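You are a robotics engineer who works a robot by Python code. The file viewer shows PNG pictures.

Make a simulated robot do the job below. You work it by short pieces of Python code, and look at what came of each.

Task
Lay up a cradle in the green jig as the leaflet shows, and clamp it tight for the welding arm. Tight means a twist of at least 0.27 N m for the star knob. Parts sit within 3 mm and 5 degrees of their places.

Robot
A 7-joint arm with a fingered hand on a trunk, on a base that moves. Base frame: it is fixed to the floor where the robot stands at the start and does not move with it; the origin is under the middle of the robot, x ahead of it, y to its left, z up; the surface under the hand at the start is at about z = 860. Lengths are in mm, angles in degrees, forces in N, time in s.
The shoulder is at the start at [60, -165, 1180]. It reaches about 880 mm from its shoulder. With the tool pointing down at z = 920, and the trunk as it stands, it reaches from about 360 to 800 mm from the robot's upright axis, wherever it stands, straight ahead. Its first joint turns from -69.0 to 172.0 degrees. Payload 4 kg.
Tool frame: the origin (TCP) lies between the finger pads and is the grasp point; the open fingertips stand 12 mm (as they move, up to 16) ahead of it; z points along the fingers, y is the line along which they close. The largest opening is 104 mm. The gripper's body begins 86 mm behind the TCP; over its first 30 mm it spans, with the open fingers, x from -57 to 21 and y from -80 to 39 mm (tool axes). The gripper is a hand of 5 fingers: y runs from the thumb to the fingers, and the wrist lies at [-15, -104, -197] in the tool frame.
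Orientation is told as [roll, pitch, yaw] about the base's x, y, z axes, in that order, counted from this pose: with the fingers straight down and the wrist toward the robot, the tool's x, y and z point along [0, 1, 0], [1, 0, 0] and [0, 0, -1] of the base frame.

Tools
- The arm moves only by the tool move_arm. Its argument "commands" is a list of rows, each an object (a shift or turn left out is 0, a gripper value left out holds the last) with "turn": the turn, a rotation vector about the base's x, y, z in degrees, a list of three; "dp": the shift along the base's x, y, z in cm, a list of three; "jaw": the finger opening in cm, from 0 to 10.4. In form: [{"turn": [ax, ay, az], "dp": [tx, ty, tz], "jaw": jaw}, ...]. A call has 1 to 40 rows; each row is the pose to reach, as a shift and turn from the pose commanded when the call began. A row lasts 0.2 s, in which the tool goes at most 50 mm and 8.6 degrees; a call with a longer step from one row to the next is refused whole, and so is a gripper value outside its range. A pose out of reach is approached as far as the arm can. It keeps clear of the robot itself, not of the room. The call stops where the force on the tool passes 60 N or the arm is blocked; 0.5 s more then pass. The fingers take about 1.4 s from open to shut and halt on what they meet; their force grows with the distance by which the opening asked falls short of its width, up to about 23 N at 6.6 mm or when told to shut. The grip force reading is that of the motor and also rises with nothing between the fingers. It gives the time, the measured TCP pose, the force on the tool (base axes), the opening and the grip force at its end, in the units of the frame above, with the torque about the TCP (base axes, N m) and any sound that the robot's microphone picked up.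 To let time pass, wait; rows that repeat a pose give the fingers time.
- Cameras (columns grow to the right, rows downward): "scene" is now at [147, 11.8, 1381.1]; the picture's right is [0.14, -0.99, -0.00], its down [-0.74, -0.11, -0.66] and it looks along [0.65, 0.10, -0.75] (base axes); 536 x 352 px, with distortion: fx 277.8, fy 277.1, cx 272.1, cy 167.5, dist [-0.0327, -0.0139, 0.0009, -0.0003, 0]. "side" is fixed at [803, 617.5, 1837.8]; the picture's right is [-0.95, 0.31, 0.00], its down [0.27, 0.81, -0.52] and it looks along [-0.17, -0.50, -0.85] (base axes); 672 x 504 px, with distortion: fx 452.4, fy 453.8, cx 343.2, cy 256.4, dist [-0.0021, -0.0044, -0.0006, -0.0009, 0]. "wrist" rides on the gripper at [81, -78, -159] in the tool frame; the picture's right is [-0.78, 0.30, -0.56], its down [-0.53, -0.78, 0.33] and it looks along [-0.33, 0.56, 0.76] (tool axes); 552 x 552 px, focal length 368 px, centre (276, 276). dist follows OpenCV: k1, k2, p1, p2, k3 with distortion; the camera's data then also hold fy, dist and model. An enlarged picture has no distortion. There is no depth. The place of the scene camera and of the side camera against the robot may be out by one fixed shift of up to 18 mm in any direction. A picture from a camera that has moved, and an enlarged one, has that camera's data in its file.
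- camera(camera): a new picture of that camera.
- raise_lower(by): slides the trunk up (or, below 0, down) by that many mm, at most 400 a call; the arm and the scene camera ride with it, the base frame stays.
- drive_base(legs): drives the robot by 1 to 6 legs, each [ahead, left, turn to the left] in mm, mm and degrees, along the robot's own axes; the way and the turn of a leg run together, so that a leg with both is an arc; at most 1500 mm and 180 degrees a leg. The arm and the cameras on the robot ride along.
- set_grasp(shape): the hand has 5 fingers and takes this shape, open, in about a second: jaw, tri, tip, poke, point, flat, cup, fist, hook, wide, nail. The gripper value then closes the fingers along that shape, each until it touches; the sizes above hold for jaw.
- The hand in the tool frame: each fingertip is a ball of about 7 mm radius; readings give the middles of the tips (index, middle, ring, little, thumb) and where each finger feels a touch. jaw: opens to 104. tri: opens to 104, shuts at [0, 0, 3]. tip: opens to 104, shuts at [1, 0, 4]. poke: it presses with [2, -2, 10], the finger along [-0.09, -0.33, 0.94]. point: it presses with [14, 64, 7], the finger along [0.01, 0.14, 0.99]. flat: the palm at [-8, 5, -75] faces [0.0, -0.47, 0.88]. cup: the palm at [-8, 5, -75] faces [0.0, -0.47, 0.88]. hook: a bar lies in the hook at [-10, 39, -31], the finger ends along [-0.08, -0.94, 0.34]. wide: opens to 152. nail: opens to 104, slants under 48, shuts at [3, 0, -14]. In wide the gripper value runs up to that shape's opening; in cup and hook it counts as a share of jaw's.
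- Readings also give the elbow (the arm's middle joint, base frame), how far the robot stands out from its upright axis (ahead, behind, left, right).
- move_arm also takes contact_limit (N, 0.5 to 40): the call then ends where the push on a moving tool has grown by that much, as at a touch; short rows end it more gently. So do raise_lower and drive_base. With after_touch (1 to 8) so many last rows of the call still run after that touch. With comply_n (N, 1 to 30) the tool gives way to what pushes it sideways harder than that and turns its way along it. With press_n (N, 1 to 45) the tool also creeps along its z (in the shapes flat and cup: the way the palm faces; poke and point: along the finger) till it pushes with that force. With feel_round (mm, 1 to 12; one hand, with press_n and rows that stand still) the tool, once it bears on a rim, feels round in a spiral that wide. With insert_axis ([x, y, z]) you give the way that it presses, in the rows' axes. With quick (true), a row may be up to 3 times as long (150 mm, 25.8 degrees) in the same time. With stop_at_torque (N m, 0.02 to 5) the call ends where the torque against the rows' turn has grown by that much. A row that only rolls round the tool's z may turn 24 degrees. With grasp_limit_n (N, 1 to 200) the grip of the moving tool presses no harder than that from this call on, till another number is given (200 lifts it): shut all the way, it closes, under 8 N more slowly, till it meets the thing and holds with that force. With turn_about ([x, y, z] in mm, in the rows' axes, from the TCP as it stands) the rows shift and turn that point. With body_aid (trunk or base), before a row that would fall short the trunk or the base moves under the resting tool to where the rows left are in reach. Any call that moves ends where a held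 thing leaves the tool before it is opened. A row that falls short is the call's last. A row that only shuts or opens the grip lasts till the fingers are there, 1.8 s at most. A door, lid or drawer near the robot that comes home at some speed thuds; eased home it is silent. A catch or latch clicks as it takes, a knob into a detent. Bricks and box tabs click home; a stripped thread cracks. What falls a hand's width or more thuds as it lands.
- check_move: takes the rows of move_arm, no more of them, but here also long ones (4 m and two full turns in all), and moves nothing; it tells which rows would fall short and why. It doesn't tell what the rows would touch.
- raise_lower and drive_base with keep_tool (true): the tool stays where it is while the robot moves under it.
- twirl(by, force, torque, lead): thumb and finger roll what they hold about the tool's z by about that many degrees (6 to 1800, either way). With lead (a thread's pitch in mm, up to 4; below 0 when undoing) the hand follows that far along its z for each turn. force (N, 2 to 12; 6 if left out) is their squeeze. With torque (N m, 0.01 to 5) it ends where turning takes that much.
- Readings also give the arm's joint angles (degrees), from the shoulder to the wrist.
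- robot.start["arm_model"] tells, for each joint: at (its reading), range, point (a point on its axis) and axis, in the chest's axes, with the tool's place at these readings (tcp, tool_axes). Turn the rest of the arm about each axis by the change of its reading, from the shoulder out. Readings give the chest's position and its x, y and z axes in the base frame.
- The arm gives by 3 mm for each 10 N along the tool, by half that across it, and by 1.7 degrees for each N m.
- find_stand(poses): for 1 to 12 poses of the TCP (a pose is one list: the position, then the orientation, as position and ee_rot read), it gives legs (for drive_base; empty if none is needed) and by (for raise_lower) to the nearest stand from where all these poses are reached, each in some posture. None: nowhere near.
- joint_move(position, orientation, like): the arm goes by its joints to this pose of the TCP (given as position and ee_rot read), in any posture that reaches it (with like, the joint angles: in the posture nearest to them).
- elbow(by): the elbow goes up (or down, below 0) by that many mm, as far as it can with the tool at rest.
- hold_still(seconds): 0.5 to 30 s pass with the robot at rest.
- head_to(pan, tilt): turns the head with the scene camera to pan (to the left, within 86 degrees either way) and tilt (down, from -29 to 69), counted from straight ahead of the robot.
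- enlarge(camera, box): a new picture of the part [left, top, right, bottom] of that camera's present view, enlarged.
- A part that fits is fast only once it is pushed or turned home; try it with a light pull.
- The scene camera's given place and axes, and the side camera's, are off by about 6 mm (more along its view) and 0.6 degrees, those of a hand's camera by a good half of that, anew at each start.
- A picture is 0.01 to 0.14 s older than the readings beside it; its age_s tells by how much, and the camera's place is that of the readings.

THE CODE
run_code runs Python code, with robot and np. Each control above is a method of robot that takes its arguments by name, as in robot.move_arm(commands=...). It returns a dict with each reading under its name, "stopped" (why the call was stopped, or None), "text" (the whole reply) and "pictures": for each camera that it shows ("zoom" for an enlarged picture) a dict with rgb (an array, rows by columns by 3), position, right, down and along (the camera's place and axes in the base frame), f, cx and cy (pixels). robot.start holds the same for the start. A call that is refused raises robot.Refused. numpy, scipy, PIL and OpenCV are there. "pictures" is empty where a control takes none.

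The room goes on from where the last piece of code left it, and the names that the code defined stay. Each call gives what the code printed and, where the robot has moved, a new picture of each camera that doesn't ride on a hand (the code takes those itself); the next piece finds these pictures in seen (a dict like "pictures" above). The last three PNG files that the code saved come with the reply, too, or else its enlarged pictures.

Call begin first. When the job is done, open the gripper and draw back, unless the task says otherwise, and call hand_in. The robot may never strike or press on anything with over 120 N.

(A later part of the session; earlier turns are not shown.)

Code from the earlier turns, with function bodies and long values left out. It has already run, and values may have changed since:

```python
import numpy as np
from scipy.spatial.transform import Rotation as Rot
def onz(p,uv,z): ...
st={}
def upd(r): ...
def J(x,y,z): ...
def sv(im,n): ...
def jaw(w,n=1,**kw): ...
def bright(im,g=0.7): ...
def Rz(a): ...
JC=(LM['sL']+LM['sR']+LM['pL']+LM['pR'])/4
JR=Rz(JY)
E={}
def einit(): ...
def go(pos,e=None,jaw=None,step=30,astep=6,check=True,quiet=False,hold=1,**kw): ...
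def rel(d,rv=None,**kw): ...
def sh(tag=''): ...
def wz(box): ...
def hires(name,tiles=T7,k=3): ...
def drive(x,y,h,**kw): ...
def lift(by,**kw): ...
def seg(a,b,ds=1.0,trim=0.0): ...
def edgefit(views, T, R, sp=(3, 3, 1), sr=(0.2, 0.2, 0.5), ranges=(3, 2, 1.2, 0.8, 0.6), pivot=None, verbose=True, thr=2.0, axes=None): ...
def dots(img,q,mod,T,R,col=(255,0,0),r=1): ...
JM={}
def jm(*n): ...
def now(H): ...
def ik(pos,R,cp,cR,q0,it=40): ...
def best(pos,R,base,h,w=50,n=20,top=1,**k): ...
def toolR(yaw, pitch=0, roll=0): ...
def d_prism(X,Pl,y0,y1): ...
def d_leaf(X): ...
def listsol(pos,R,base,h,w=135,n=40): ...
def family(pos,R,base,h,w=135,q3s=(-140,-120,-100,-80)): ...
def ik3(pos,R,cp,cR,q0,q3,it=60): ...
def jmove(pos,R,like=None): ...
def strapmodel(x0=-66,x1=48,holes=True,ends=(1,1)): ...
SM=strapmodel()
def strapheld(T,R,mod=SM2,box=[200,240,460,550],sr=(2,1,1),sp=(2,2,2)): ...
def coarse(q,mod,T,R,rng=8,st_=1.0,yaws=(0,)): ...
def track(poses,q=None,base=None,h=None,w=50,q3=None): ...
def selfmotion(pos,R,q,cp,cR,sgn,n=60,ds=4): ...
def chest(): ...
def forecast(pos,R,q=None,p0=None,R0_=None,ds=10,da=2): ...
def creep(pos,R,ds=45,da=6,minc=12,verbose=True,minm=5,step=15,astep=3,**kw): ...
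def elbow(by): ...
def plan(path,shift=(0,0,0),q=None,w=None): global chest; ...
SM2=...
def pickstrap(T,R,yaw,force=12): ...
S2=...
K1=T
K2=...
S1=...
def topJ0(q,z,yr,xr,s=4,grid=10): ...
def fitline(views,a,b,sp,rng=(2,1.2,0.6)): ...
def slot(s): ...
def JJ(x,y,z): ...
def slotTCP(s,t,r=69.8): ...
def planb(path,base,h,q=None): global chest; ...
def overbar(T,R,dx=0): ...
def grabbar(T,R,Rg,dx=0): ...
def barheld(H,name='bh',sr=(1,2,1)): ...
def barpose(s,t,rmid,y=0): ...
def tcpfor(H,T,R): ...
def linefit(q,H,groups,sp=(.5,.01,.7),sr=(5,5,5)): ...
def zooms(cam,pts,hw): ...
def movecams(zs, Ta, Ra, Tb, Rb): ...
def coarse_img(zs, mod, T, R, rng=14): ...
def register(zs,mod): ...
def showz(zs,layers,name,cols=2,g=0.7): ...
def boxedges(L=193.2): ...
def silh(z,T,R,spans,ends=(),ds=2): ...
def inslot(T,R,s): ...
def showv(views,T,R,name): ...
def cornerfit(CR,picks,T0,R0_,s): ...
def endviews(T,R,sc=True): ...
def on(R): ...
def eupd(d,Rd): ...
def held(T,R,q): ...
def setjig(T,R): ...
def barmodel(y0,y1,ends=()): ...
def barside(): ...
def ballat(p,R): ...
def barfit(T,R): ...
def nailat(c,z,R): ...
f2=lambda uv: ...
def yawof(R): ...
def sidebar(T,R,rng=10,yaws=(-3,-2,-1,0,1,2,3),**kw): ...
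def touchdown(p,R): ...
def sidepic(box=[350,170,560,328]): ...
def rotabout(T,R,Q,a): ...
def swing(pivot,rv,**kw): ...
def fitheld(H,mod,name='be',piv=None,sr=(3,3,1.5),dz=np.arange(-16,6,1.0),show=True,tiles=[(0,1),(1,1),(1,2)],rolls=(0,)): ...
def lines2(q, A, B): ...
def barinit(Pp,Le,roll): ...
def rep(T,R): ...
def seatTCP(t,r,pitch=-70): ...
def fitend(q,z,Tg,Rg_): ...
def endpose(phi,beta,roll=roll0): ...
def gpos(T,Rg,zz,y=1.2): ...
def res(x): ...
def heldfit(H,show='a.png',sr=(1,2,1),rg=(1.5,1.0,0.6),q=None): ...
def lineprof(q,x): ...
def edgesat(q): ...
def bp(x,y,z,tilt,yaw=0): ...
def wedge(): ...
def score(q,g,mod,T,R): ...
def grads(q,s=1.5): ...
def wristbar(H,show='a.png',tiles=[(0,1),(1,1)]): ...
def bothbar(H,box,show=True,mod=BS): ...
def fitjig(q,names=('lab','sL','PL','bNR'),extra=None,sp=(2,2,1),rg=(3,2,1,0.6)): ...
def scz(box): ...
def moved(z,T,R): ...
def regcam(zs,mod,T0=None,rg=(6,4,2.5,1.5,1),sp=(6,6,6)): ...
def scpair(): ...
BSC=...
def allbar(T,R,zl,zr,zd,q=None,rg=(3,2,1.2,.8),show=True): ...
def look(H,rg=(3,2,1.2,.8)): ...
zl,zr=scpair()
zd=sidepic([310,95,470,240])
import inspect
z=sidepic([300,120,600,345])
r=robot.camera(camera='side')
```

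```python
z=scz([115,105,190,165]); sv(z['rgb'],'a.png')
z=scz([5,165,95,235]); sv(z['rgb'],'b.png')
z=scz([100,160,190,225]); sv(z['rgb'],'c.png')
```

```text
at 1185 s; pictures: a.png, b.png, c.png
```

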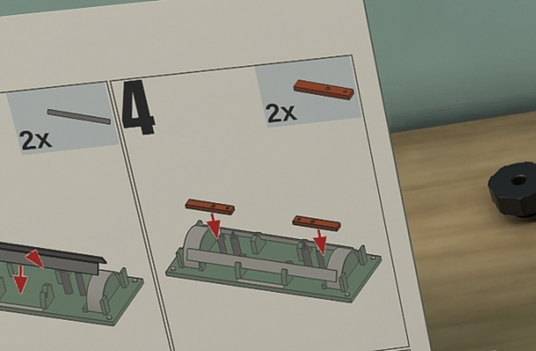

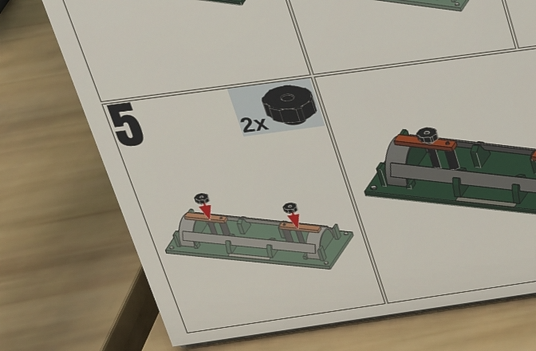

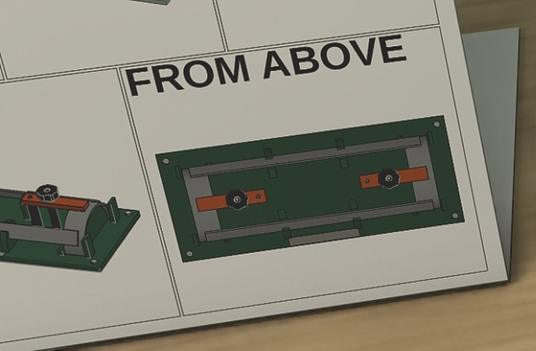

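```python
einit()
Rv=toolR(3.4)
plan([([475,-194,1050],toolR(0,15)),([500,-190,1070],Rv)])
q=plan([([475,-194,1050],toolR(0,15)),([500,-190,1070],Rv)])
for h in (1330,1360):
    print(h)
    planb([([740,-200,1070],Rv),([780,-160,960],toolR(-30)),([834,-139,872],toolR(-59)),([800,-150,885],toolR(-30)),([735,-230,876],Rv),([735,-230,1000],Rv)],(130,-40,3.4),h,q)
```

```text
[ 475 -194 1050] [ 76.  53. -75.  98.  66. -80.  47.] (31, 6) clr 200 elbow z 1226
   [ 500 -190 1070] [ 75.  57. -74. 104.  55. -70.  50.] (37, 6) clr 187 elbow z 1243
   [ 475 -194 1050] [ 76.  53. -75.  98.  66. -80.  47.] (31, 6) clr 200 elbow z 1226
   [ 500 -190 1070] [ 75.  57. -74. 104.  55. -70.  50.] (37, 6) clr 187 elbow z 1243
1330
   [ 740 -200 1070] [ 71.  55. -76. 103.  51. -66.  53.] (40, 4) clr 153 elbow [ 417. -455. 1267.]
   [ 780 -160  960] [ 63.  34. -79.  84.  32. -80.  88.] (35, 6) clr 124 elbow [ 473. -359. 1203.]
   [ 834 -139  872] [ 62.   7. -78.  36.  29. -77. 102.] (30, 2) clr 70 elbow [ 503. -205. 1174.]
   [ 800 -150  885] [ 59.  27. -82.  69.  28. -70.  89.] (32, 2) clr 76 elbow [ 478. -321. 1174.]
   [ 735 -230  876] [ 57.  51. -88.  87.  34. -42.  62.] (46, 6) clr 113 elbow [ 409. -439. 1208.]
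   [ 735 -230 1000] [ 69.  58. -85. 100.  46. -55.  56.] (44, 4) clr 150 elbow [ 402. -465. 1261.]
1360
   [ 740 -200 1070] [ 68.  54. -77. 102.  48. -63.  54.] (40, 4) clr 153 elbow [ 416. -453. 1286.]
   [ 780 -160  960] [ 61.  33. -79.  81.  29. -77.  89.] (38, 6) clr 124 elbow [ 470. -353. 1219.]
   [ 834 -139  872] [ 60.   2. -77.  25.  27. -70. 101.] (23, 4) clr 70 elbow [ 498. -175. 1196.]
   [ 800 -150  885] [ 57.  25. -82.  64.  26. -66.  89.] (28, 2) clr 76 elbow [ 474. -309. 1190.]
   [ 735 -230  876] [ 55.  49. -88.  83.  31. -39.  64.] (50, 2) clr 113 elbow [ 412. -429. 1223.]
   [ 735 -230 1000] [ 66.  57. -86.  98.  43. -52.  57.] (46, 4) clr 154 elbow [ 404. -461. 1280.]
at 1185 s; pictures: none, as the robot has not moved
```

```python
ok=creep([475,-194,1050],toolR(0,15),verbose=False,ds=80,da=16); print(ok)
ok=creep([500,-190,1040],Rv,verbose=False,ds=80,da=16); print(ok)
lift(1340-st['chest position'][2])
print(E['p'],st['joint angles'])
drive(130,-40,3.4)
print(st['joint angles'],st['elbow'])
```

```text
[ 475.16 -194.07 1049.78] [ 77.  54. -76.  99.  66. -80.  48.] [190.7, -427.3, 1243.2] ((289, 'hand2'), (198, 'elbow')) [-0.6, 0.4, -0.5] 
True
[ 499.77 -189.33 1039.8 ] [ 72.  57. -76. 104.  52. -67.  52.] [170.1, -438.4, 1233.4] ((278, 'hand2'), (186, 'elbow')) [0.5, 0.6, 0.6] 
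True
trunk est [ 498.4  -190.58 1088.26] [0.09 0.36 3.12] F [-0.2, 0.1, 0.0] T [-0.01, 0.03, 0.02] open 17.8 ff 0.0 stop None 
[-106.2, -21.7, 1341.1]
[ 498.4  -190.58 1088.26] [72.6, 57.0, -76.7, 104.5, 52.1, -66.8, 52.6]
drive est [ 738.24 -214.46 1088.96] [0.05 0.25 2.83] F [-0.4, 0.2, -0.4] T [0.01, 0.03, -0.04] open 17.8 ff 0.2 stop None 
base [132.1, -35.4, 3.4]
[72.6, 57.0, -76.7, 104.5, 52.1, -66.8, 52.6] [409.4, -460.3, 1284.8]
at 1192 s; pictures: scene, side
```

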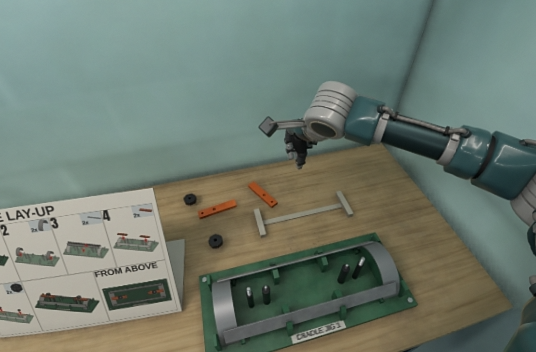

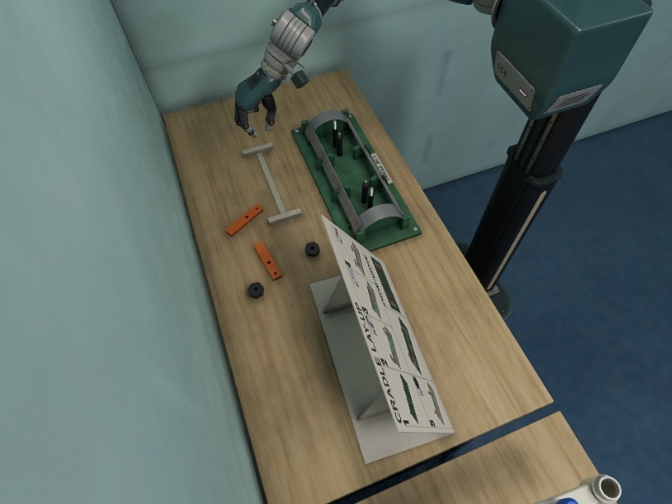

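```python
jaw(36,1)
ok=creep([740,-200,930],Rv,verbose=False,ds=60); print(ok)
q=hires('rail1'); sv(bright(q['rgb']),'a.png')
```

```text
[ 739.87 -199.97  930.19] [ 58.  50. -81.  93.  35. -52.  60.] [411.0, -435.0, 1215.7] ((187, 'cam'), (167, 'hand2')) [-0.8, 0.2, 0.4] 
True
at 1197 s; pictures: scene, side, a.png
```

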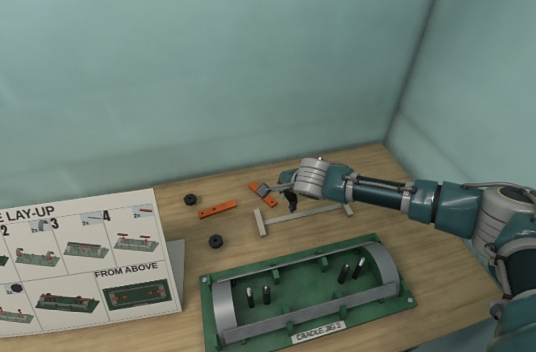

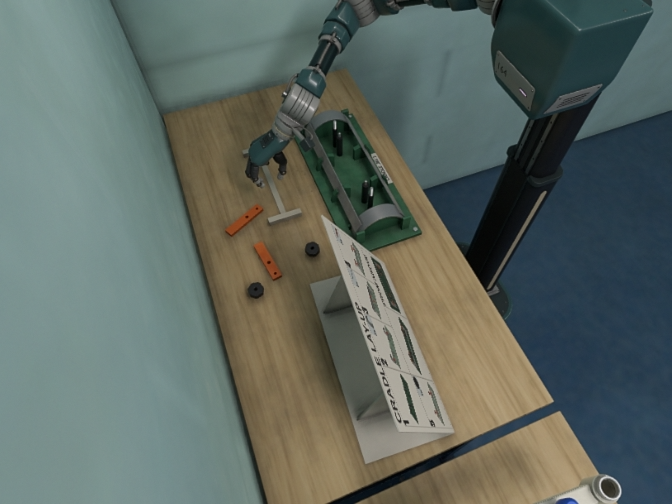

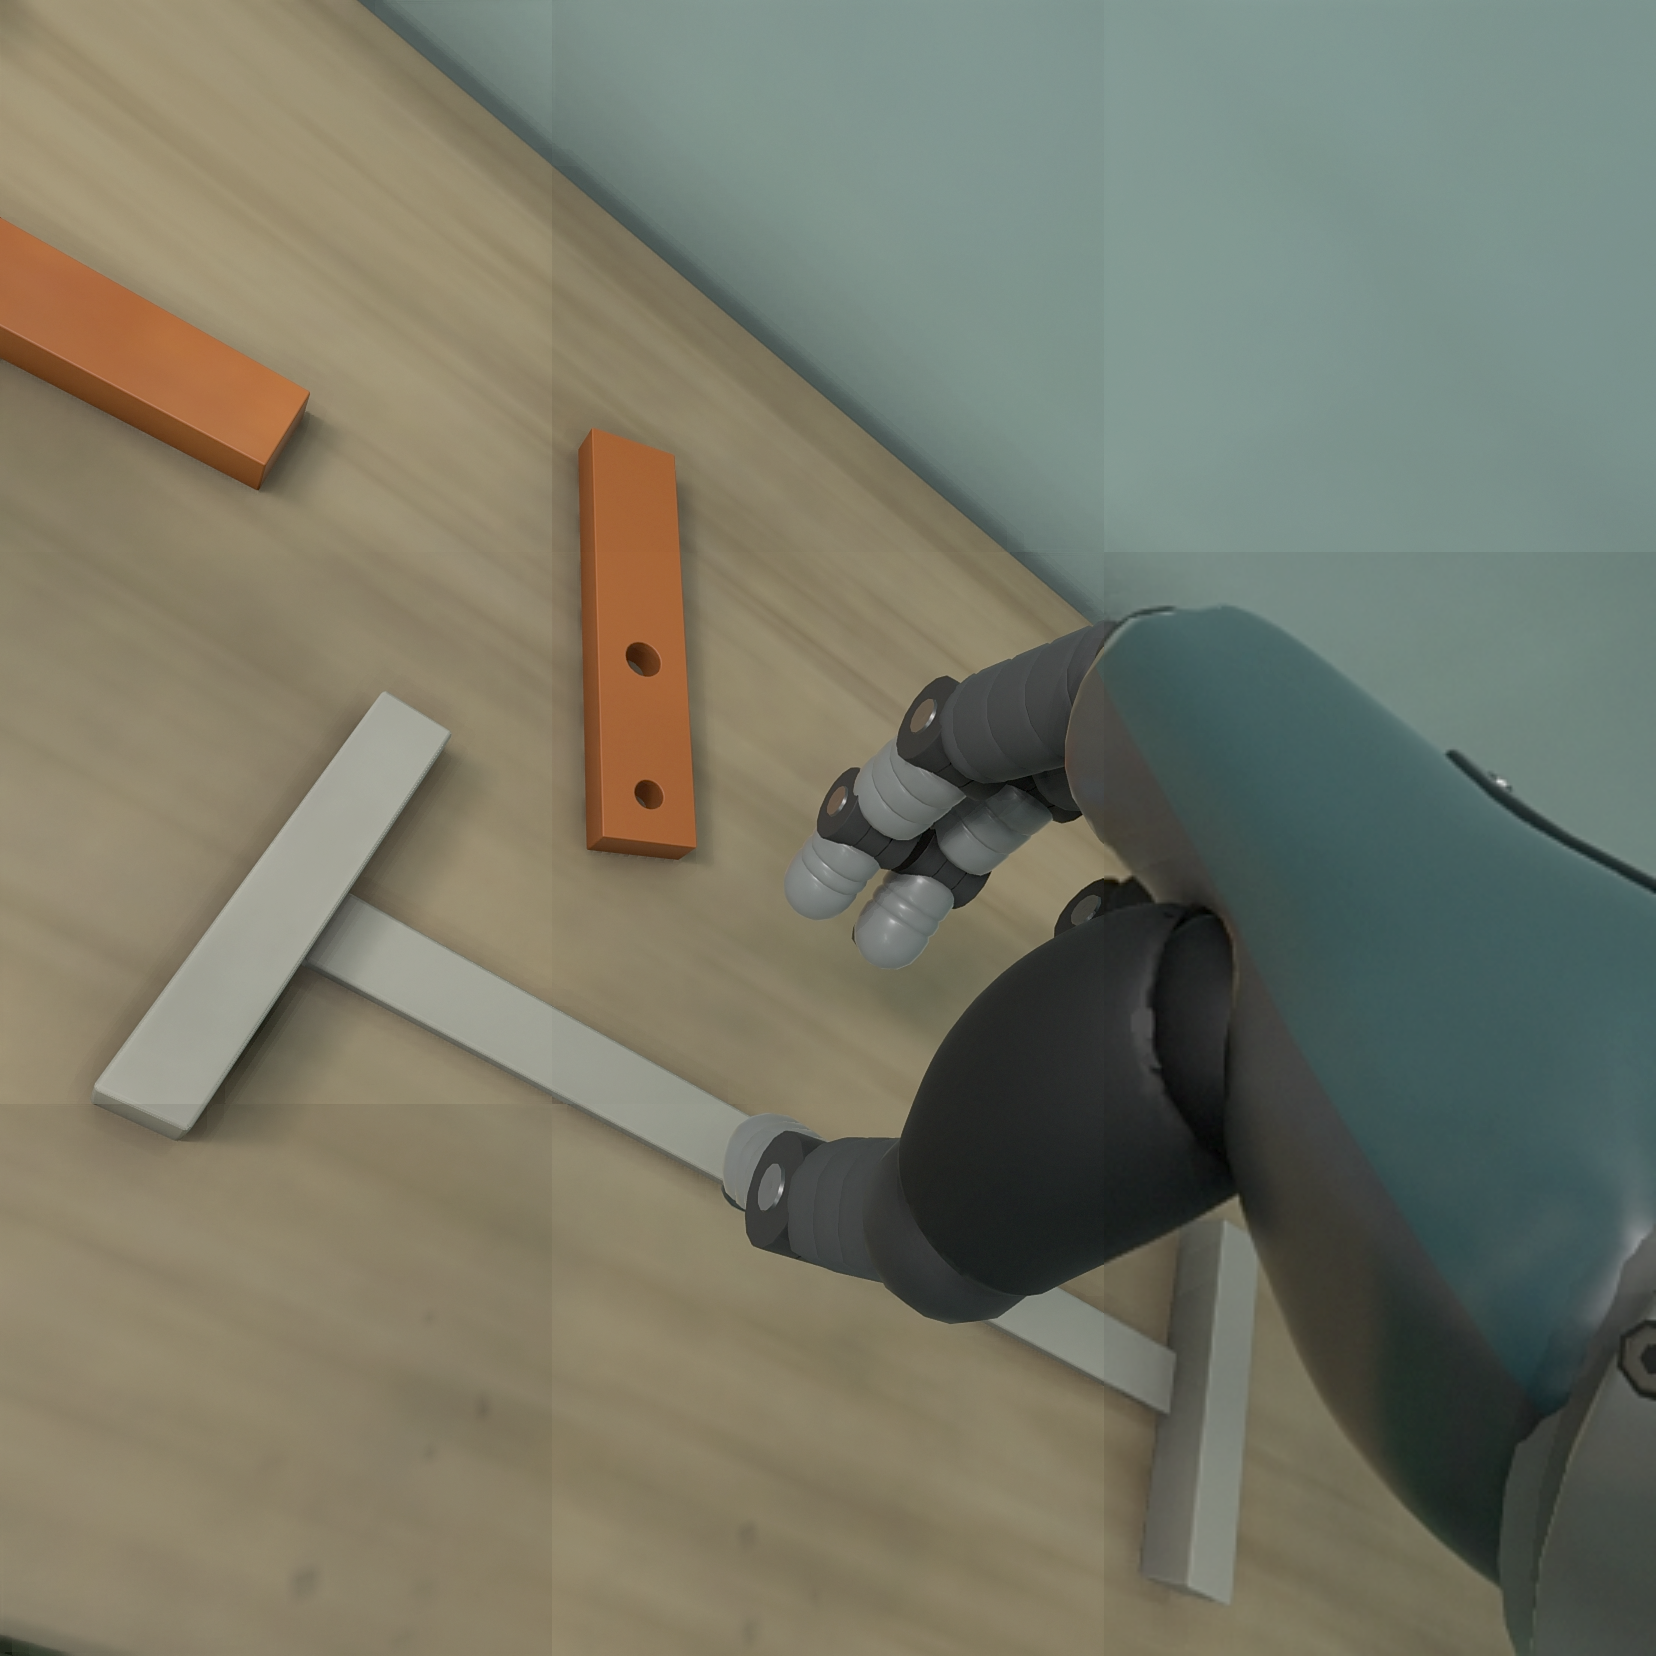

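```python
S1n=edgefit([(q,SM)],S1[0],S1[1],sp=(3,3,0.7),sr=(.2,.2,2),ranges=(5,3,2,1,0.6)); print(S1n[0],yawof(S1n[1]))
for uv in [(352,893),(303,962),(745,1113),(720,1177),(1175,1352),(1169,1413)]:
    print(uv,onz(q,uv,862.5))
for uv in [(385,692),(450,733),(183,1128),(95,1086),(1226,1221),(1187,1580),(1230,1604)]:
    print(uv,onz(q,uv,875.5))
z=wz([85,280,177,372]); sv(bright(z['rgb']),'a.png')
im=bright(q['rgb']); dots(im,q,SM,*S1n,(0,255,255)); sv(im[380:900,450:900],'b.png')
z2=wz([350,410,442,502]); sv(bright(z2['rgb']),'c.png')
```

```text
fit dx [0.27, 1.71, 1.26, -0.09, 0.28, 0.26] n 236 / 236 med|e| 0.032 sd [0.2, 0.17, 0.35, 0.17, 0.13, 0.08]
[ 826.13 -145.58  870.28] -149.0581138733248
(352, 893) [ 739.07 -124.21  862.5 ]
(303, 962) [ 722.24 -124.7   862.5 ]
(745, 1113) [ 744.84 -223.1   862.5 ]
(720, 1177) [ 729.12 -223.7   862.5 ]
(1175, 1352) [ 753.88 -370.6   862.5 ]
(1169, 1413) [ 738.35 -371.97  862.5 ]
(385, 692) [ 774.   -105.38  875.5 ]
(450, 733) [ 774.89 -120.41  875.5 ]
(183, 1128) [ 685.03 -125.33  875.5 ]
(95, 1086) [ 684.39 -110.58  875.5 ]
(1226, 1221) [ 789.98 -368.18  875.5 ]
(1187, 1580) [ 701.09 -372.32  875.5 ]
(1230, 1604) [ 701.18 -388.17  875.5 ]
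at 1197 s; pictures: a.png, b.png, c.png
```

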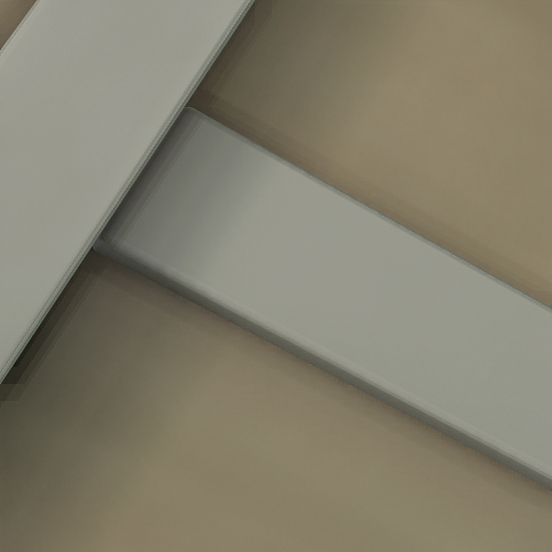

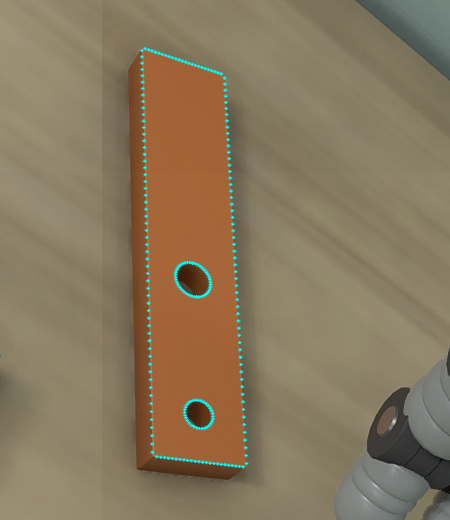

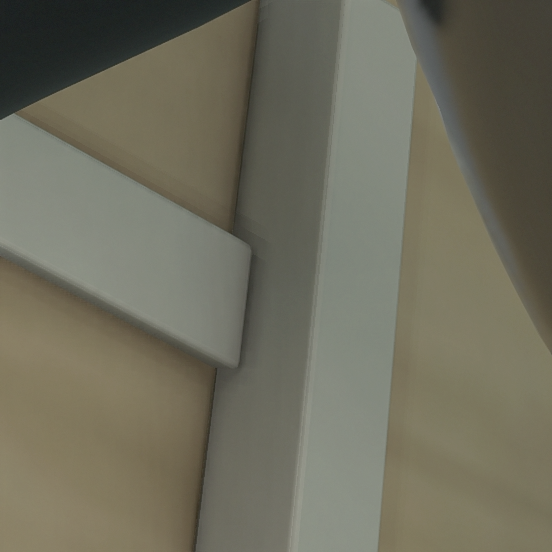

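```python
S1=S1n
g=S1[0]+S1[1]@[-10,0,0]; y1=yawof(S1[1])+90; print(g,y1)
ok=creep([800,-165,915],toolR(-35),verbose=False,da=10); print(ok)
ok=creep([g[0],g[1],895],toolR(y1,-0.8),verbose=False,da=10); print(ok)
z=wz([200,200,500,552]); Tn,Rn=edgefit([(z,SM2)],S1[0],S1[1],sp=(2,2,0.7),sr=(.2,.2,1)); print(Tn,yawof(Rn))
im=bright(z['rgb']); dots(im,z,SM2,Tn,Rn,(0,255,255)); sv(im,'a.png'); print(st['fingertips'])
```

```text
[ 834.71 -140.44  870.33] -59.0581138733248
[ 799.72 -165.1   914.61] [ 58.  28. -76.  72.  26. -76.  90.] [472.7, -328.7, 1181.8] ((143, 'cam'), (112, 'hand2')) [-0.5, 0.6, -0.2] 
True
[ 835.31 -140.54  894.47] [ 61.   9. -74.  41.  25. -81. 102.] [500.8, -213.8, 1182.4] ((119, 'wrist'), (73, 'cam')) [0.3, -0.3, 0.1] 
True
fit dx [1.55, -0.68, -0.01, -0.0, 0.01, -0.13] n 79 / 163 med|e| 0.056 sd [0.31, 0.26, 0.57, 0.19, 0.2, 0.22]
[ 824.45 -145.8   870.27] -149.18402420561864
[[9.2, 24.9, 4.2], [-9.1, 25.3, 3.7], [-25.0, -6.8, -55.6], [-36.0, -8.0, -62.0], [0.5, -26.5, 3.8]]
at 1205 s; pictures: scene, side, a.png
```

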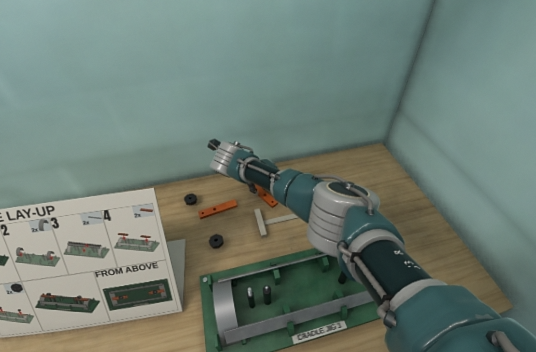

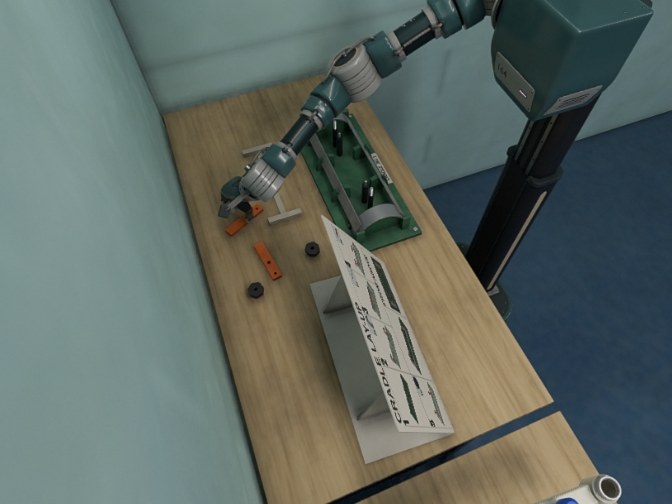

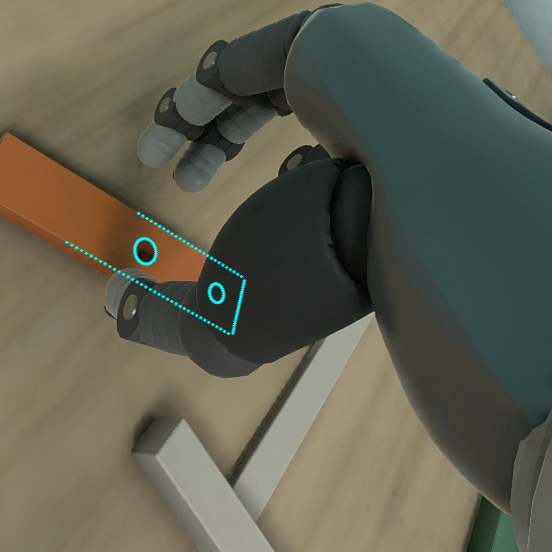

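```python
S1=((Tn+S1[0])/2,S1[1])
pickstrap(S1[0],S1[1],y1)
SM3=np.vstack([seg([-65,12,0],[-22,12,0],1.5),seg([-65,-12,0],[-22,-12,0],1.5),seg([-66,-11,0],[-66,11,0],1.5),SM[np.hypot(SM[:,0],SM[:,1])<6]])
z=wz([130,200,430,500]); T,R=edgefit([(z,SM3)],S1[0]+[0,0,4.5],S1[1],sp=(2,2,2),sr=(2,1,1)); H=held(T,R,z)
print(T,H[0],Rot.from_matrix(R).as_euler('xyz',degrees=True))
im=bright(z['rgb']); dots(im,z,SM3,T,R,(0,255,255)); sv(im,'a.png')
```

```text
[ 833.8  -140.5   884.61] [ 60.   8. -75.  39.  25. -79. 102.] [498.0, -212.8, 1179.9] ((120, 'wrist'), (75, 'cam')) [0.5, -0.1, 0.3] 
 est [ 833.82 -140.55  874.95] [  0.09  -0.84 -59.08] F [-0.1, 0.7, -0.2] T [0.01, 0.02, -0.01] open 37.0 ff 0.0 stop None 
 est [ 833.87 -140.03  872.65] [  0.2   -0.84 -59.05] F [-0.8, -0.2, 1.1] T [0.01, 0.03, 0.01] open 37.3 ff 0.0 stop stopped in row 6: the force on the tool changed by as much as was asked; the commanded pose now lies on the row's line, as far along as the tool got {'touch': [None, None, None, None, [4.2, -29.9, 11.8]], 'stopped in row 6': "the force on the tool changed by as much as was asked; the commanded pose now lies on the row's line, as far along as the tool got"}
 est [ 833.72 -140.13  872.63] [  0.24  -0.83 -59.05] F [-0.1, 0.9, 3.4] T [0.12, 0.02, -0.01] open 33.9 ff 0.1 stop None {'mean force': [0.21, 0.58, 3.08], 'touch': [None, None, None, None, [4.3, -28.6, 13.4]]}
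 est [ 833.72 -140.13  872.63] [  0.24  -0.83 -59.05] F [0.0, 1.3, 2.0] T [0.11, 0.02, 0.03] open 20.3 ff 11.8 stop None {'mean force': [-0.06, 0.78, 3.01], 'touch': [[8.8, 10.3, 3.4], [-8.0, 10.8, 3.9], None, None, [1.3, -15.3, 5.5]]}
[[7.9, 15.5, 3.9], [-8.6, 15.0, 4.4], [-24.5, -6.6, -61.8], [-35.8, -8.3, -67.7], [-0.7, -19.1, 2.4]]
 est [ 833.61 -140.15  877.37] [  0.23  -0.88 -59.05] F [0.0, 0.4, -2.3] T [0.01, 0.0, 0.04] open 19.7 ff 12.3 stop None {'mean force': [0.56, -0.24, -2.16], 'touch': [[8.9, 11.2, 4.5], [-9.2, 9.7, 4.6], None, None, [-0.2, -14.0, 3.2]]}
 est [ 833.61 -140.15  877.37] [  0.23  -0.88 -59.05] F [0.4, -0.9, -1.8] T [0.0, 0.02, -0.01] open 19.0 ff 12.3 stop None {'mean force': [-0.16, 0.04, -2.09], 'touch': [[7.6, 9.9, 3.9], [-8.5, 10.3, 4.4], None, None, [-1.5, -14.0, 2.5]]}
fit dx [1.14, -2.08, 0.87, 0.04, 0.27, -0.16] n 112 / 112 med|e| 0.03 sd [0.2, 0.21, 0.39, 0.62, 0.6, 0.31]
[ 823.24 -144.49  875.65] [-11.13  -1.64   1.65] [  -0.04    0.55 -149.22]
at 1215 s; pictures: scene, side, a.png
```

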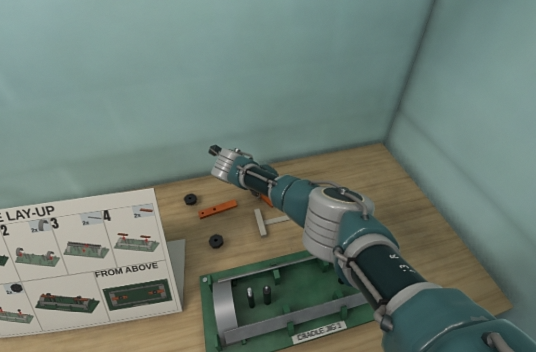

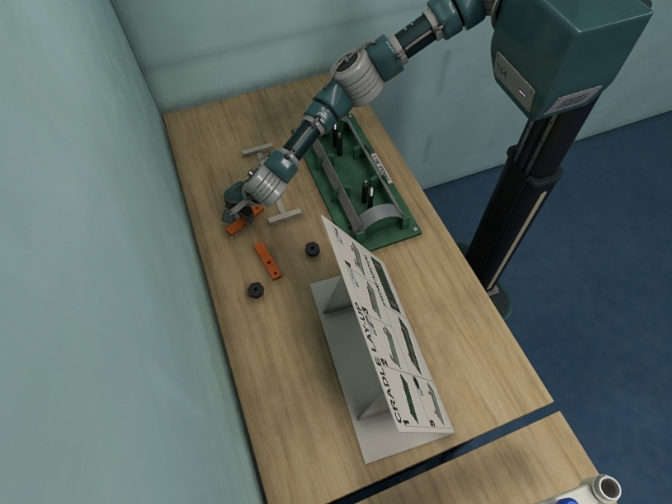

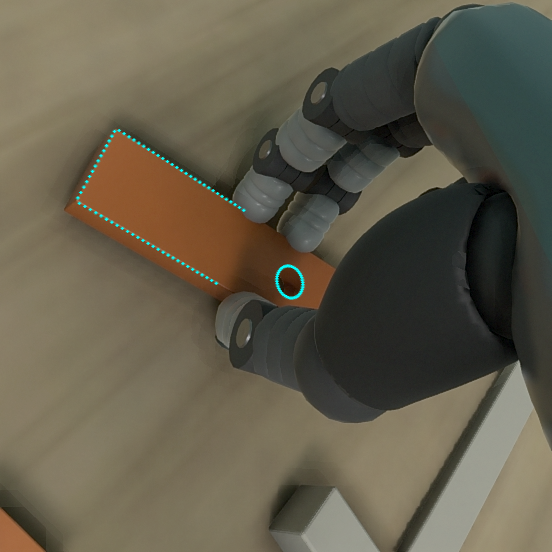

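```python
def sfit(H,mod=SM3,box=[130,200,430,500],tag='',sp=(2,2,2),sr=(2,1,1.5)):
    T,R=now(H); z=wz(box); T,R=edgefit([(z,mod)],T,R,sp=sp,sr=sr,verbose=False); H=held(T,R,z)
    print(tag,'strap',T,Rot.from_matrix(R).as_euler('xyz',degrees=True),'in tool',H[0],'ff',st['finger_force'],st['opening'])
    im=bright(z['rgb']); dots(im,z,mod,T,R,(0,255,255)); return H,im,z
ok=creep([800,-195,879.5],toolR(-40,-0.8),step=5,astep=1.5,ds=100,da=30,contact_limit=3); print(ok)
H,im,z=sfit(H)
if ok and H[0][2]<2.6:
    ok=creep([765,-205,879.5],toolR(3.6,-0.8),step=5,astep=1.5,ds=100,da=30,contact_limit=3); print(ok)
    H,im,z=sfit(H)
sv(im,'a.png')
```

```text
[ 799.19 -195.06  879.28] [ 55.  28. -76.  67.  23. -74.  93.] [464.0, -326.5, 1167.6] ((180, 'cam'), (121, 'hand2')) [0.2, 0.1, -2.7] 
True
 strap [ 790.77 -202.45  877.77] [  -0.42   -0.01 -130.33] in tool [-11.07  -1.68   1.51] ff 12.3 19.0
[ 782.08 -200.73  879.58] [ 54.  37. -79.  77.  26. -60.  79.] [441.4, -378.4, 1178.6] ((170, 'cam'), (130, 'hand2')) [0.0, 0.6, -2.3] 
[ 764.62 -204.73  878.2 ] [ 56.  45. -84.  81.  33. -43.  59.] [425.0, -411.0, 1198.2] ((194, 'cam'), (148, 'hand6')) [0.7, -1.0, -1.7] 
True
 strap [ 763.82 -215.47  876.53] [ -1.61  -0.01 -86.37] in tool [-10.67  -1.51   1.63] ff 11.7 18.3
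at 1225 s; pictures: scene, side, a.png
```

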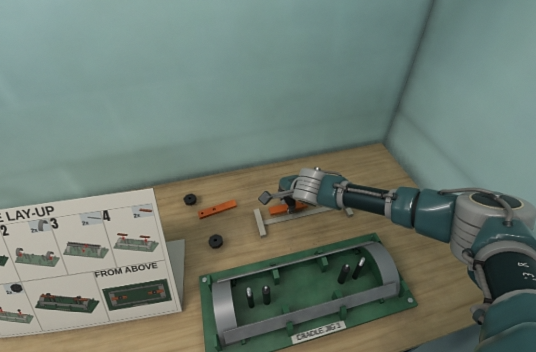

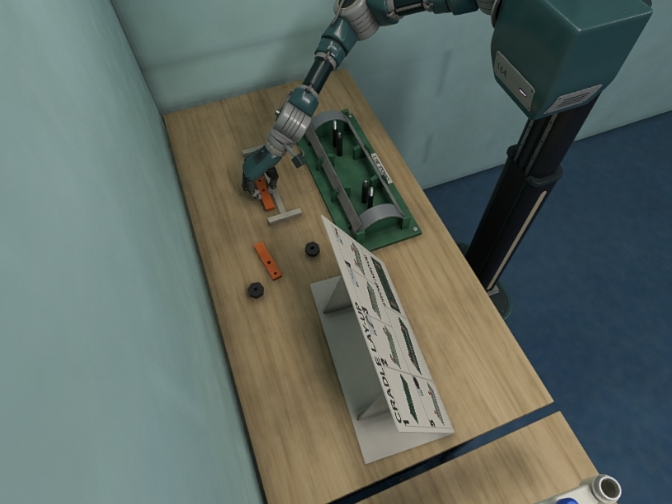

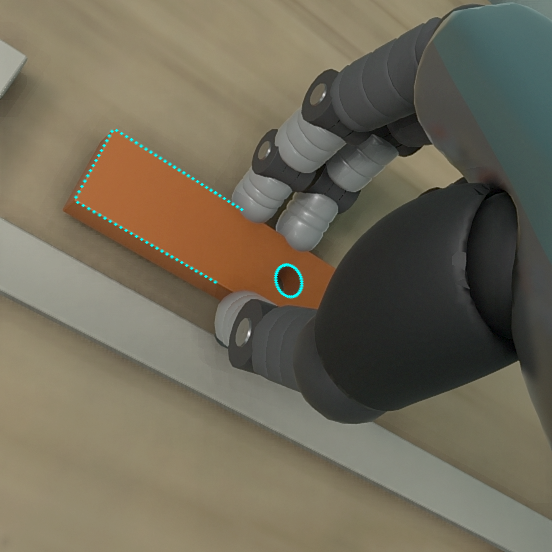

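```python
ok=creep(E['p']+[0,0,2],E['R'],step=3,contact_limit=3,verbose=False)
T,R=now(H); d=np.array([736.3-T[0],0,0])
ok=creep(E['p']+d,E['R'],step=5,contact_limit=3); print(ok)
H,im,z=sfit(H)
go(E['p']+[0,0,-8],E['R'],step=1,contact_limit=1.8)
upd(robot.hold_still(seconds=1)); sh()
H,im,z=sfit(H); sv(im,'a.png')
```

```text
[ 764.98 -204.61  880.33] [ 56.  45. -83.  81.  34. -43.  59.] [425.0, -411.0, 1198.2] ((194, 'cam'), (147, 'hand6')) [-0.4, 0.1, -2.3] 
[ 737.44 -204.52  880.51] [ 53.  48. -83.  88.  30. -46.  63.] [409.3, -427.0, 1200.4] ((193, 'cam'), (175, 'hand6')) [-0.3, 0.6, -1.9] 
True
 strap [ 735.1  -213.68  881.67] [ -3.01  -0.55 -86.69] in tool [-8.99 -2.92 -1.23] ff 12.2 18.3
 est [ 738.   -203.15  877.48] [ 0.17 -0.86  3.8 ] F [-0.9, -0.4, 0.1] T [0.01, 0.01, -0.02] open 18.4 ff 11.9 stop stopped in row 6: the force on the tool changed by as much as was asked; the commanded pose now lies on the row's line, as far along as the tool got {'touch': [[8.8, 10.2, 3.9], [-8.8, 10.2, 3.5], None, None, [-0.2, -13.9, 2.6]], 'stopped in row 6': "the force on the tool changed by as much as was asked; the commanded pose now lies on the row's line, as far along as the tool got"}
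 est [ 738.   -203.15  877.48] [ 0.17 -0.86  3.8 ] F [0.9, 0.2, -0.2] T [0.03, 0.0, 0.02] open 18.4 ff 12.3 stop None {'mean force': [-0.47, -0.56, -0.36], 'touch': [[8.5, 9.7, 4.2], [-9.1, 9.4, 4.7], None, None, [-0.3, -13.6, 2.3]]}
 strap [ 735.4  -212.31  878.98] [ -2.82  -0.4  -86.68] in tool [-8.96 -3.18 -1.57] ff 12.3 18.4
at 1230 s; pictures: scene, side, a.png
```

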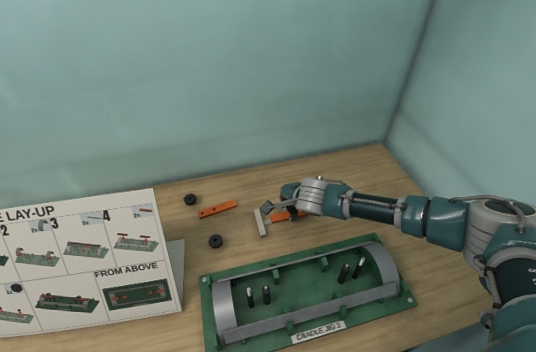

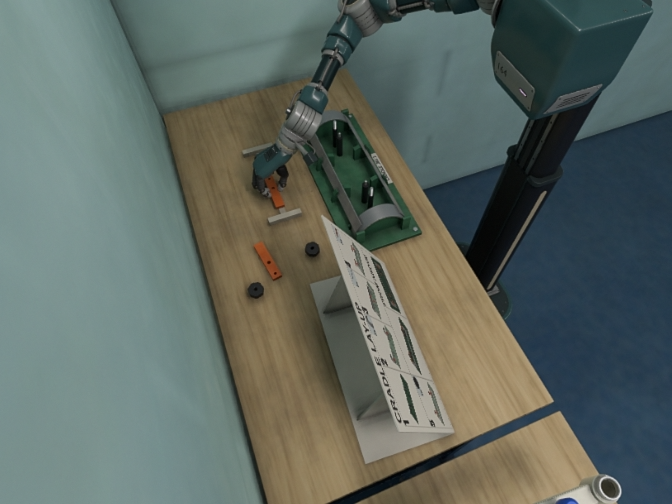

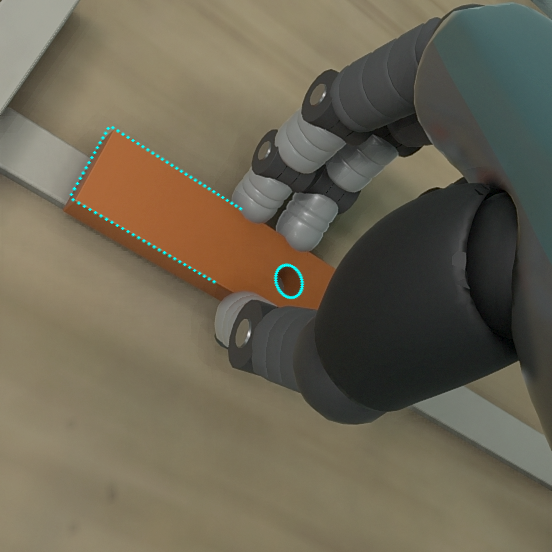

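```python
jaw(34,2); sh()
z=wz([130,200,430,500]); T0=np.array([736.4,-214.0,874.5]); 
T,R=edgefit([(z,SM3)],T0,Rz(-86.4),sp=(2,2,0.7),sr=(.3,.3,1),ranges=(1.5,1,0.6)); print(T,yawof(R))
im=bright(z['rgb']); dots(im,z,SM3,T,R,(0,255,255)); sv(im,'a.png')
g=T+R@[-10,0,0]; print(g,E['p'])
```

```text
est [ 738.   -203.15  877.48] [ 0.17 -0.86  3.8 ] F [-0.1, -0.2, -0.3] T [0.01, 0.01, -0.01] open 33.1 ff 0.1 stop None {'mean force': [0.0, -0.19, 0.01]}
fit dx [0.33, 0.85, 0.7, -0.14, -0.13, -0.06] n 112 / 112 med|e| 0.034 sd [0.12, 0.15, 0.26, 0.26, 0.26, 0.16]
[ 737.27 -214.28  875.2 ] -86.45868584542679
[ 736.66 -204.3   875.18] [ 738.   -203.15  877.48]
at 1231 s; pictures: scene, side, a.png
```

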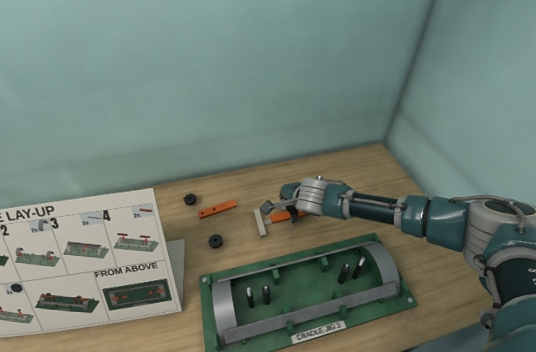

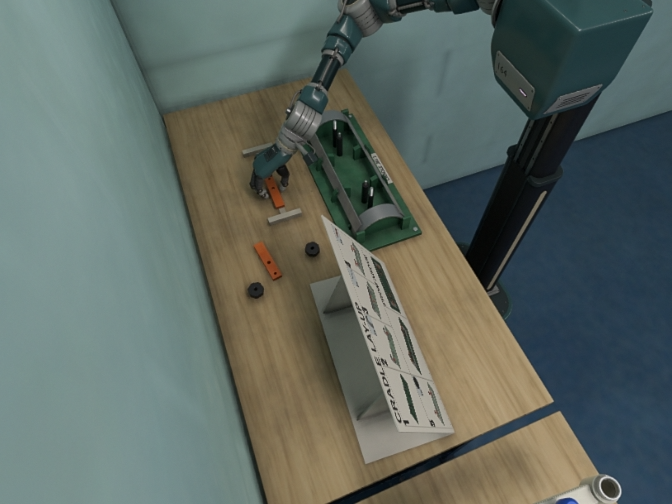

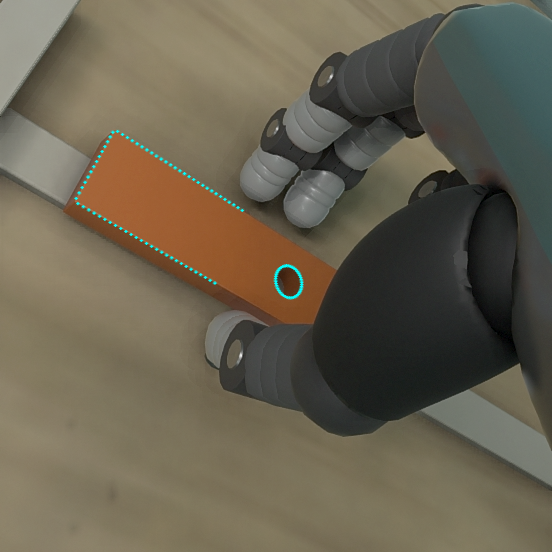

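```python
SR=(T.copy(),R.copy())
go([g[0]+1.5,g[1],873.6],toolR(3.55,-1.3),step=1.5,contact_limit=3)
jaw(12,3,grasp_limit_n=16); sh()
rel([0,0,6],step=2,hold=2)
z=wz([130,200,430,500]); T,R=edgefit([(z,SM3)],SR[0]+[0,0,5.5],SR[1],sp=(2,2,1),sr=(2,1,1),ranges=(1.5,1,0.6)); H=held(T,R,z)
print(T,H[0],Rot.from_matrix(R).as_euler('xyz',degrees=True))
im=bright(z['rgb']); dots(im,z,SM3,T,R,(0,255,255)); sv(im,'a.png')
```

```text
est [ 737.34 -205.21  873.78] [ 0.05 -1.27  3.7 ] F [-0.3, 0.7, 0.1] T [-0.05, -0.02, -0.03] open 33.1 ff 0.0 stop None 
 est [ 737.34 -205.21  873.78] [ 0.05 -1.27  3.7 ] F [-0.5, -0.3, 0.1] T [0.0, 0.01, -0.02] open 21.2 ff 16.3 stop None {'mean force': [-0.22, -0.08, -0.19], 'touch': [[7.7, 11.9, 3.6], [-9.5, 12.2, 3.0], None, None, [0.4, -11.9, 2.9]]}
 est [ 737.15 -205.76  879.89] [-0.02 -1.29  3.62] F [0.5, 0.3, -2.5] T [0.01, 0.02, -0.01] open 21.1 ff 15.9 stop None {'mean force': [0.32, -0.22, -1.99], 'touch': [[8.3, 12.4, 4.1], [-9.1, 11.9, 4.0], None, None, [-0.1, -12.6, 3.2]]}
fit dx [1.17, 1.22, 1.33, -0.84, -0.68, 0.35] n 111 / 112 med|e| 0.031 sd [0.48, 0.45, 0.81, 0.72, 0.72, 0.4]
[ 738.56 -215.37  882.04] [-9.68  0.85 -2.13] [ -0.98  -0.81 -86.1 ]
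at 1235 s; pictures: scene, side, a.png
```

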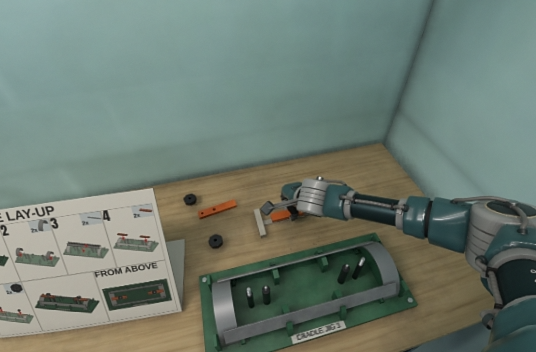

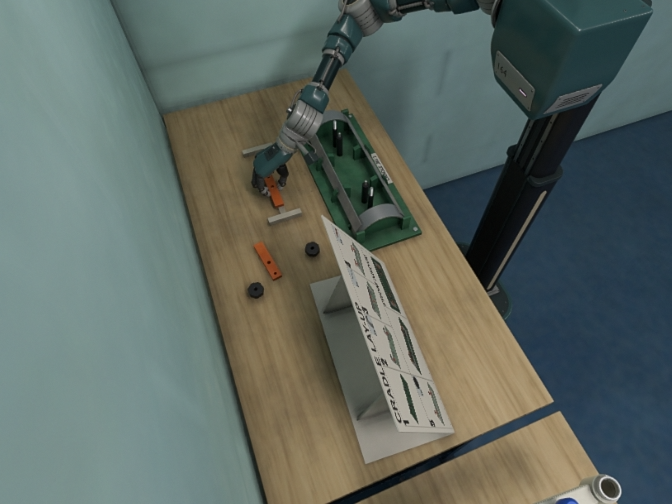

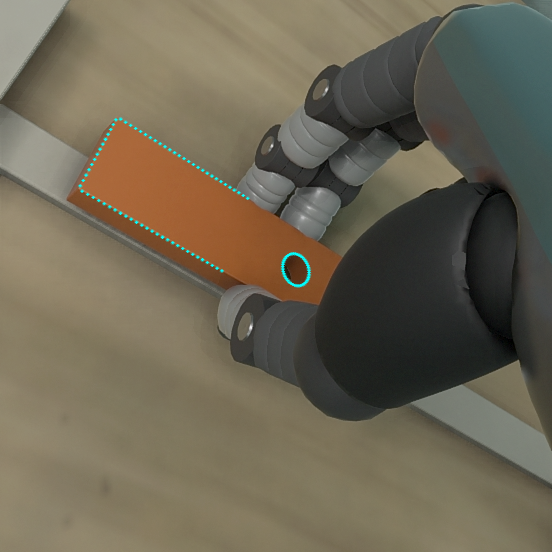

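```python
ok=creep([737,-190,1000],E['R'],step=7,ds=130,verbose=False); print(ok)
def sfit(H,mod=SM3,box=[130,200,430,500],tag='',sp=(1,1,0.7),sr=(2,1,1.5),rg=(1.5,1,0.6)):
    T,R=now(H); z=wz(box); T,R=edgefit([(z,mod)],T,R,sp=sp,sr=sr,verbose=False,ranges=rg); H=held(T,R,z)
    print(tag,'strap',T,Rot.from_matrix(R).as_euler('xyz',degrees=True),'in tool',H[0],'ff',st['finger_force'],st['opening'])
    im=bright(z['rgb']); dots(im,z,mod,T,R,(0,255,255)); return H,im,z
H,im,z=sfit(H); sv(im,'a.png')
sl=J([0,128.1,950]) if True else None; print(sl)
for base in [(-60,-40,3.4),(-100,-20,3.4),(-60,30,3.4)]:
    print(base)
    d=np.array(base[:2])-np.array(st['robot x, y, heading'][:2])
    planb([([737+d[0],-190+d[1],1000],Rv),([510,-52,1000],Rv),([510,-52,948],Rv)],base,1340)
```

```text
[ 736.88 -189.67  999.67] [ 62.  52. -78. 101.  39. -60.  59.] [415.5, -443.5, 1241.7] ((185, 'cam'), (167, 'elbow')) [-0.2, 0.2, -2.4] 
True
 strap [ 737.93 -199.03 1002.42] [ -1.06  -1.19 -86.2 ] in tool [-9.41  0.53 -2.72] ff 16.3 21.1
Traceback (most recent call last):
  File "code199", line 7, in <module>
    sl=J([0,128.1,950]) if True else None; print(sl)
       ~^^^^^^^^^^^^^^^
TypeError: J() missing 2 required positional arguments: 'y' and 'z'
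at 1239 s; pictures: scene, side, a.png
```

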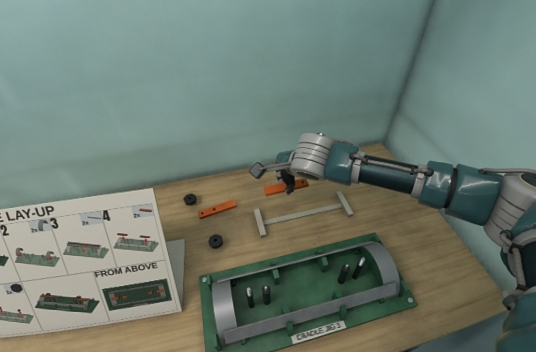

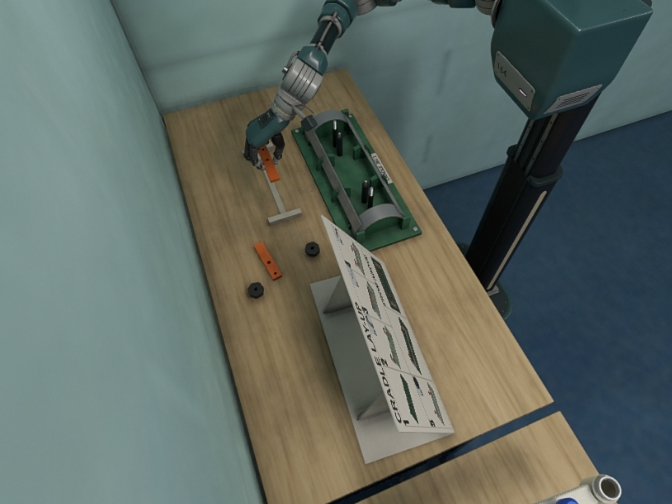

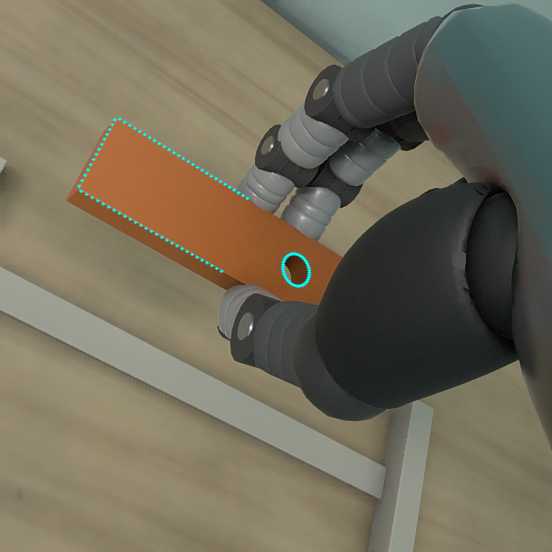

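```python
print(J(0,128.1,950))
for base in [(-60,-40,3.4),(-100,-20,3.4),(-60,30,3.4)]:
    print(base)
    d=np.array(base[:2])-np.array(st['robot x, y, heading'][:2])
    planb([([737+d[0],-190+d[1],1000],Rv),([510,-52,1000],Rv),([510,-52,948],Rv)],base,1340)
print({k:len(v) for k,v in JM.items()})
```

```text
[510.41 -60.8  951.53]
(-60, -40, 3.4)
   [ 545. -195. 1000.] [ 63.  53. -79. 100.  42. -59.  57.] (44, 4) clr 179 elbow [ 224. -447. 1244.]
   [ 510  -52 1000] [ 63.  36. -80. 104.  33. -75.  72.] (40, 4) clr 137 elbow [ 279. -367. 1213.]
   [510 -52 948] [ 59.  34. -83.  99.  28. -70.  73.] (41, 6) clr 130 elbow [ 271. -360. 1191.]
(-100, -20, 3.4)
   [ 505. -175. 1000.] [ 63.  53. -79. 100.  42. -59.  57.] (44, 4) clr 201 elbow [ 184. -427. 1244.]
   [ 510  -52 1000] [ 64.  36. -80.  96.  36. -69.  66.] (44, 4) clr 137 elbow [ 242. -347. 1220.]
   [510 -52 948] [ 60.  34. -82.  91.  31. -64.  68.] (46, 6) clr 130 elbow [ 236. -339. 1198.]
(-60, 30, 3.4)
   [ 545. -125. 1000.] [ 63.  53. -79. 100.  42. -59.  57.] (44, 4) clr 200 elbow [ 224. -377. 1244.]
   [ 510  -52 1000] [ 62.  46. -80. 107.  35. -69.  67.] (37, 4) clr 137 elbow [ 245. -349. 1227.]
   [510 -52 948] [ 57.  45. -82. 102.  30. -64.  69.] (38, 4) clr 130 elbow [ 241. -341. 1206.]
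{'bNR': 48, 'bFR': 48, 'bNL': 48, 'bFL': 48, 'sL': 33, 'PL': 56, 'fiL': 93, 'foL': 93, 'sR': 33, 'PR': 56, 'fiR': 93, 'foR': 93, 'lab': 113, 'labF': 104}
at 1239 s; pictures: none, as the robot has not moved
```

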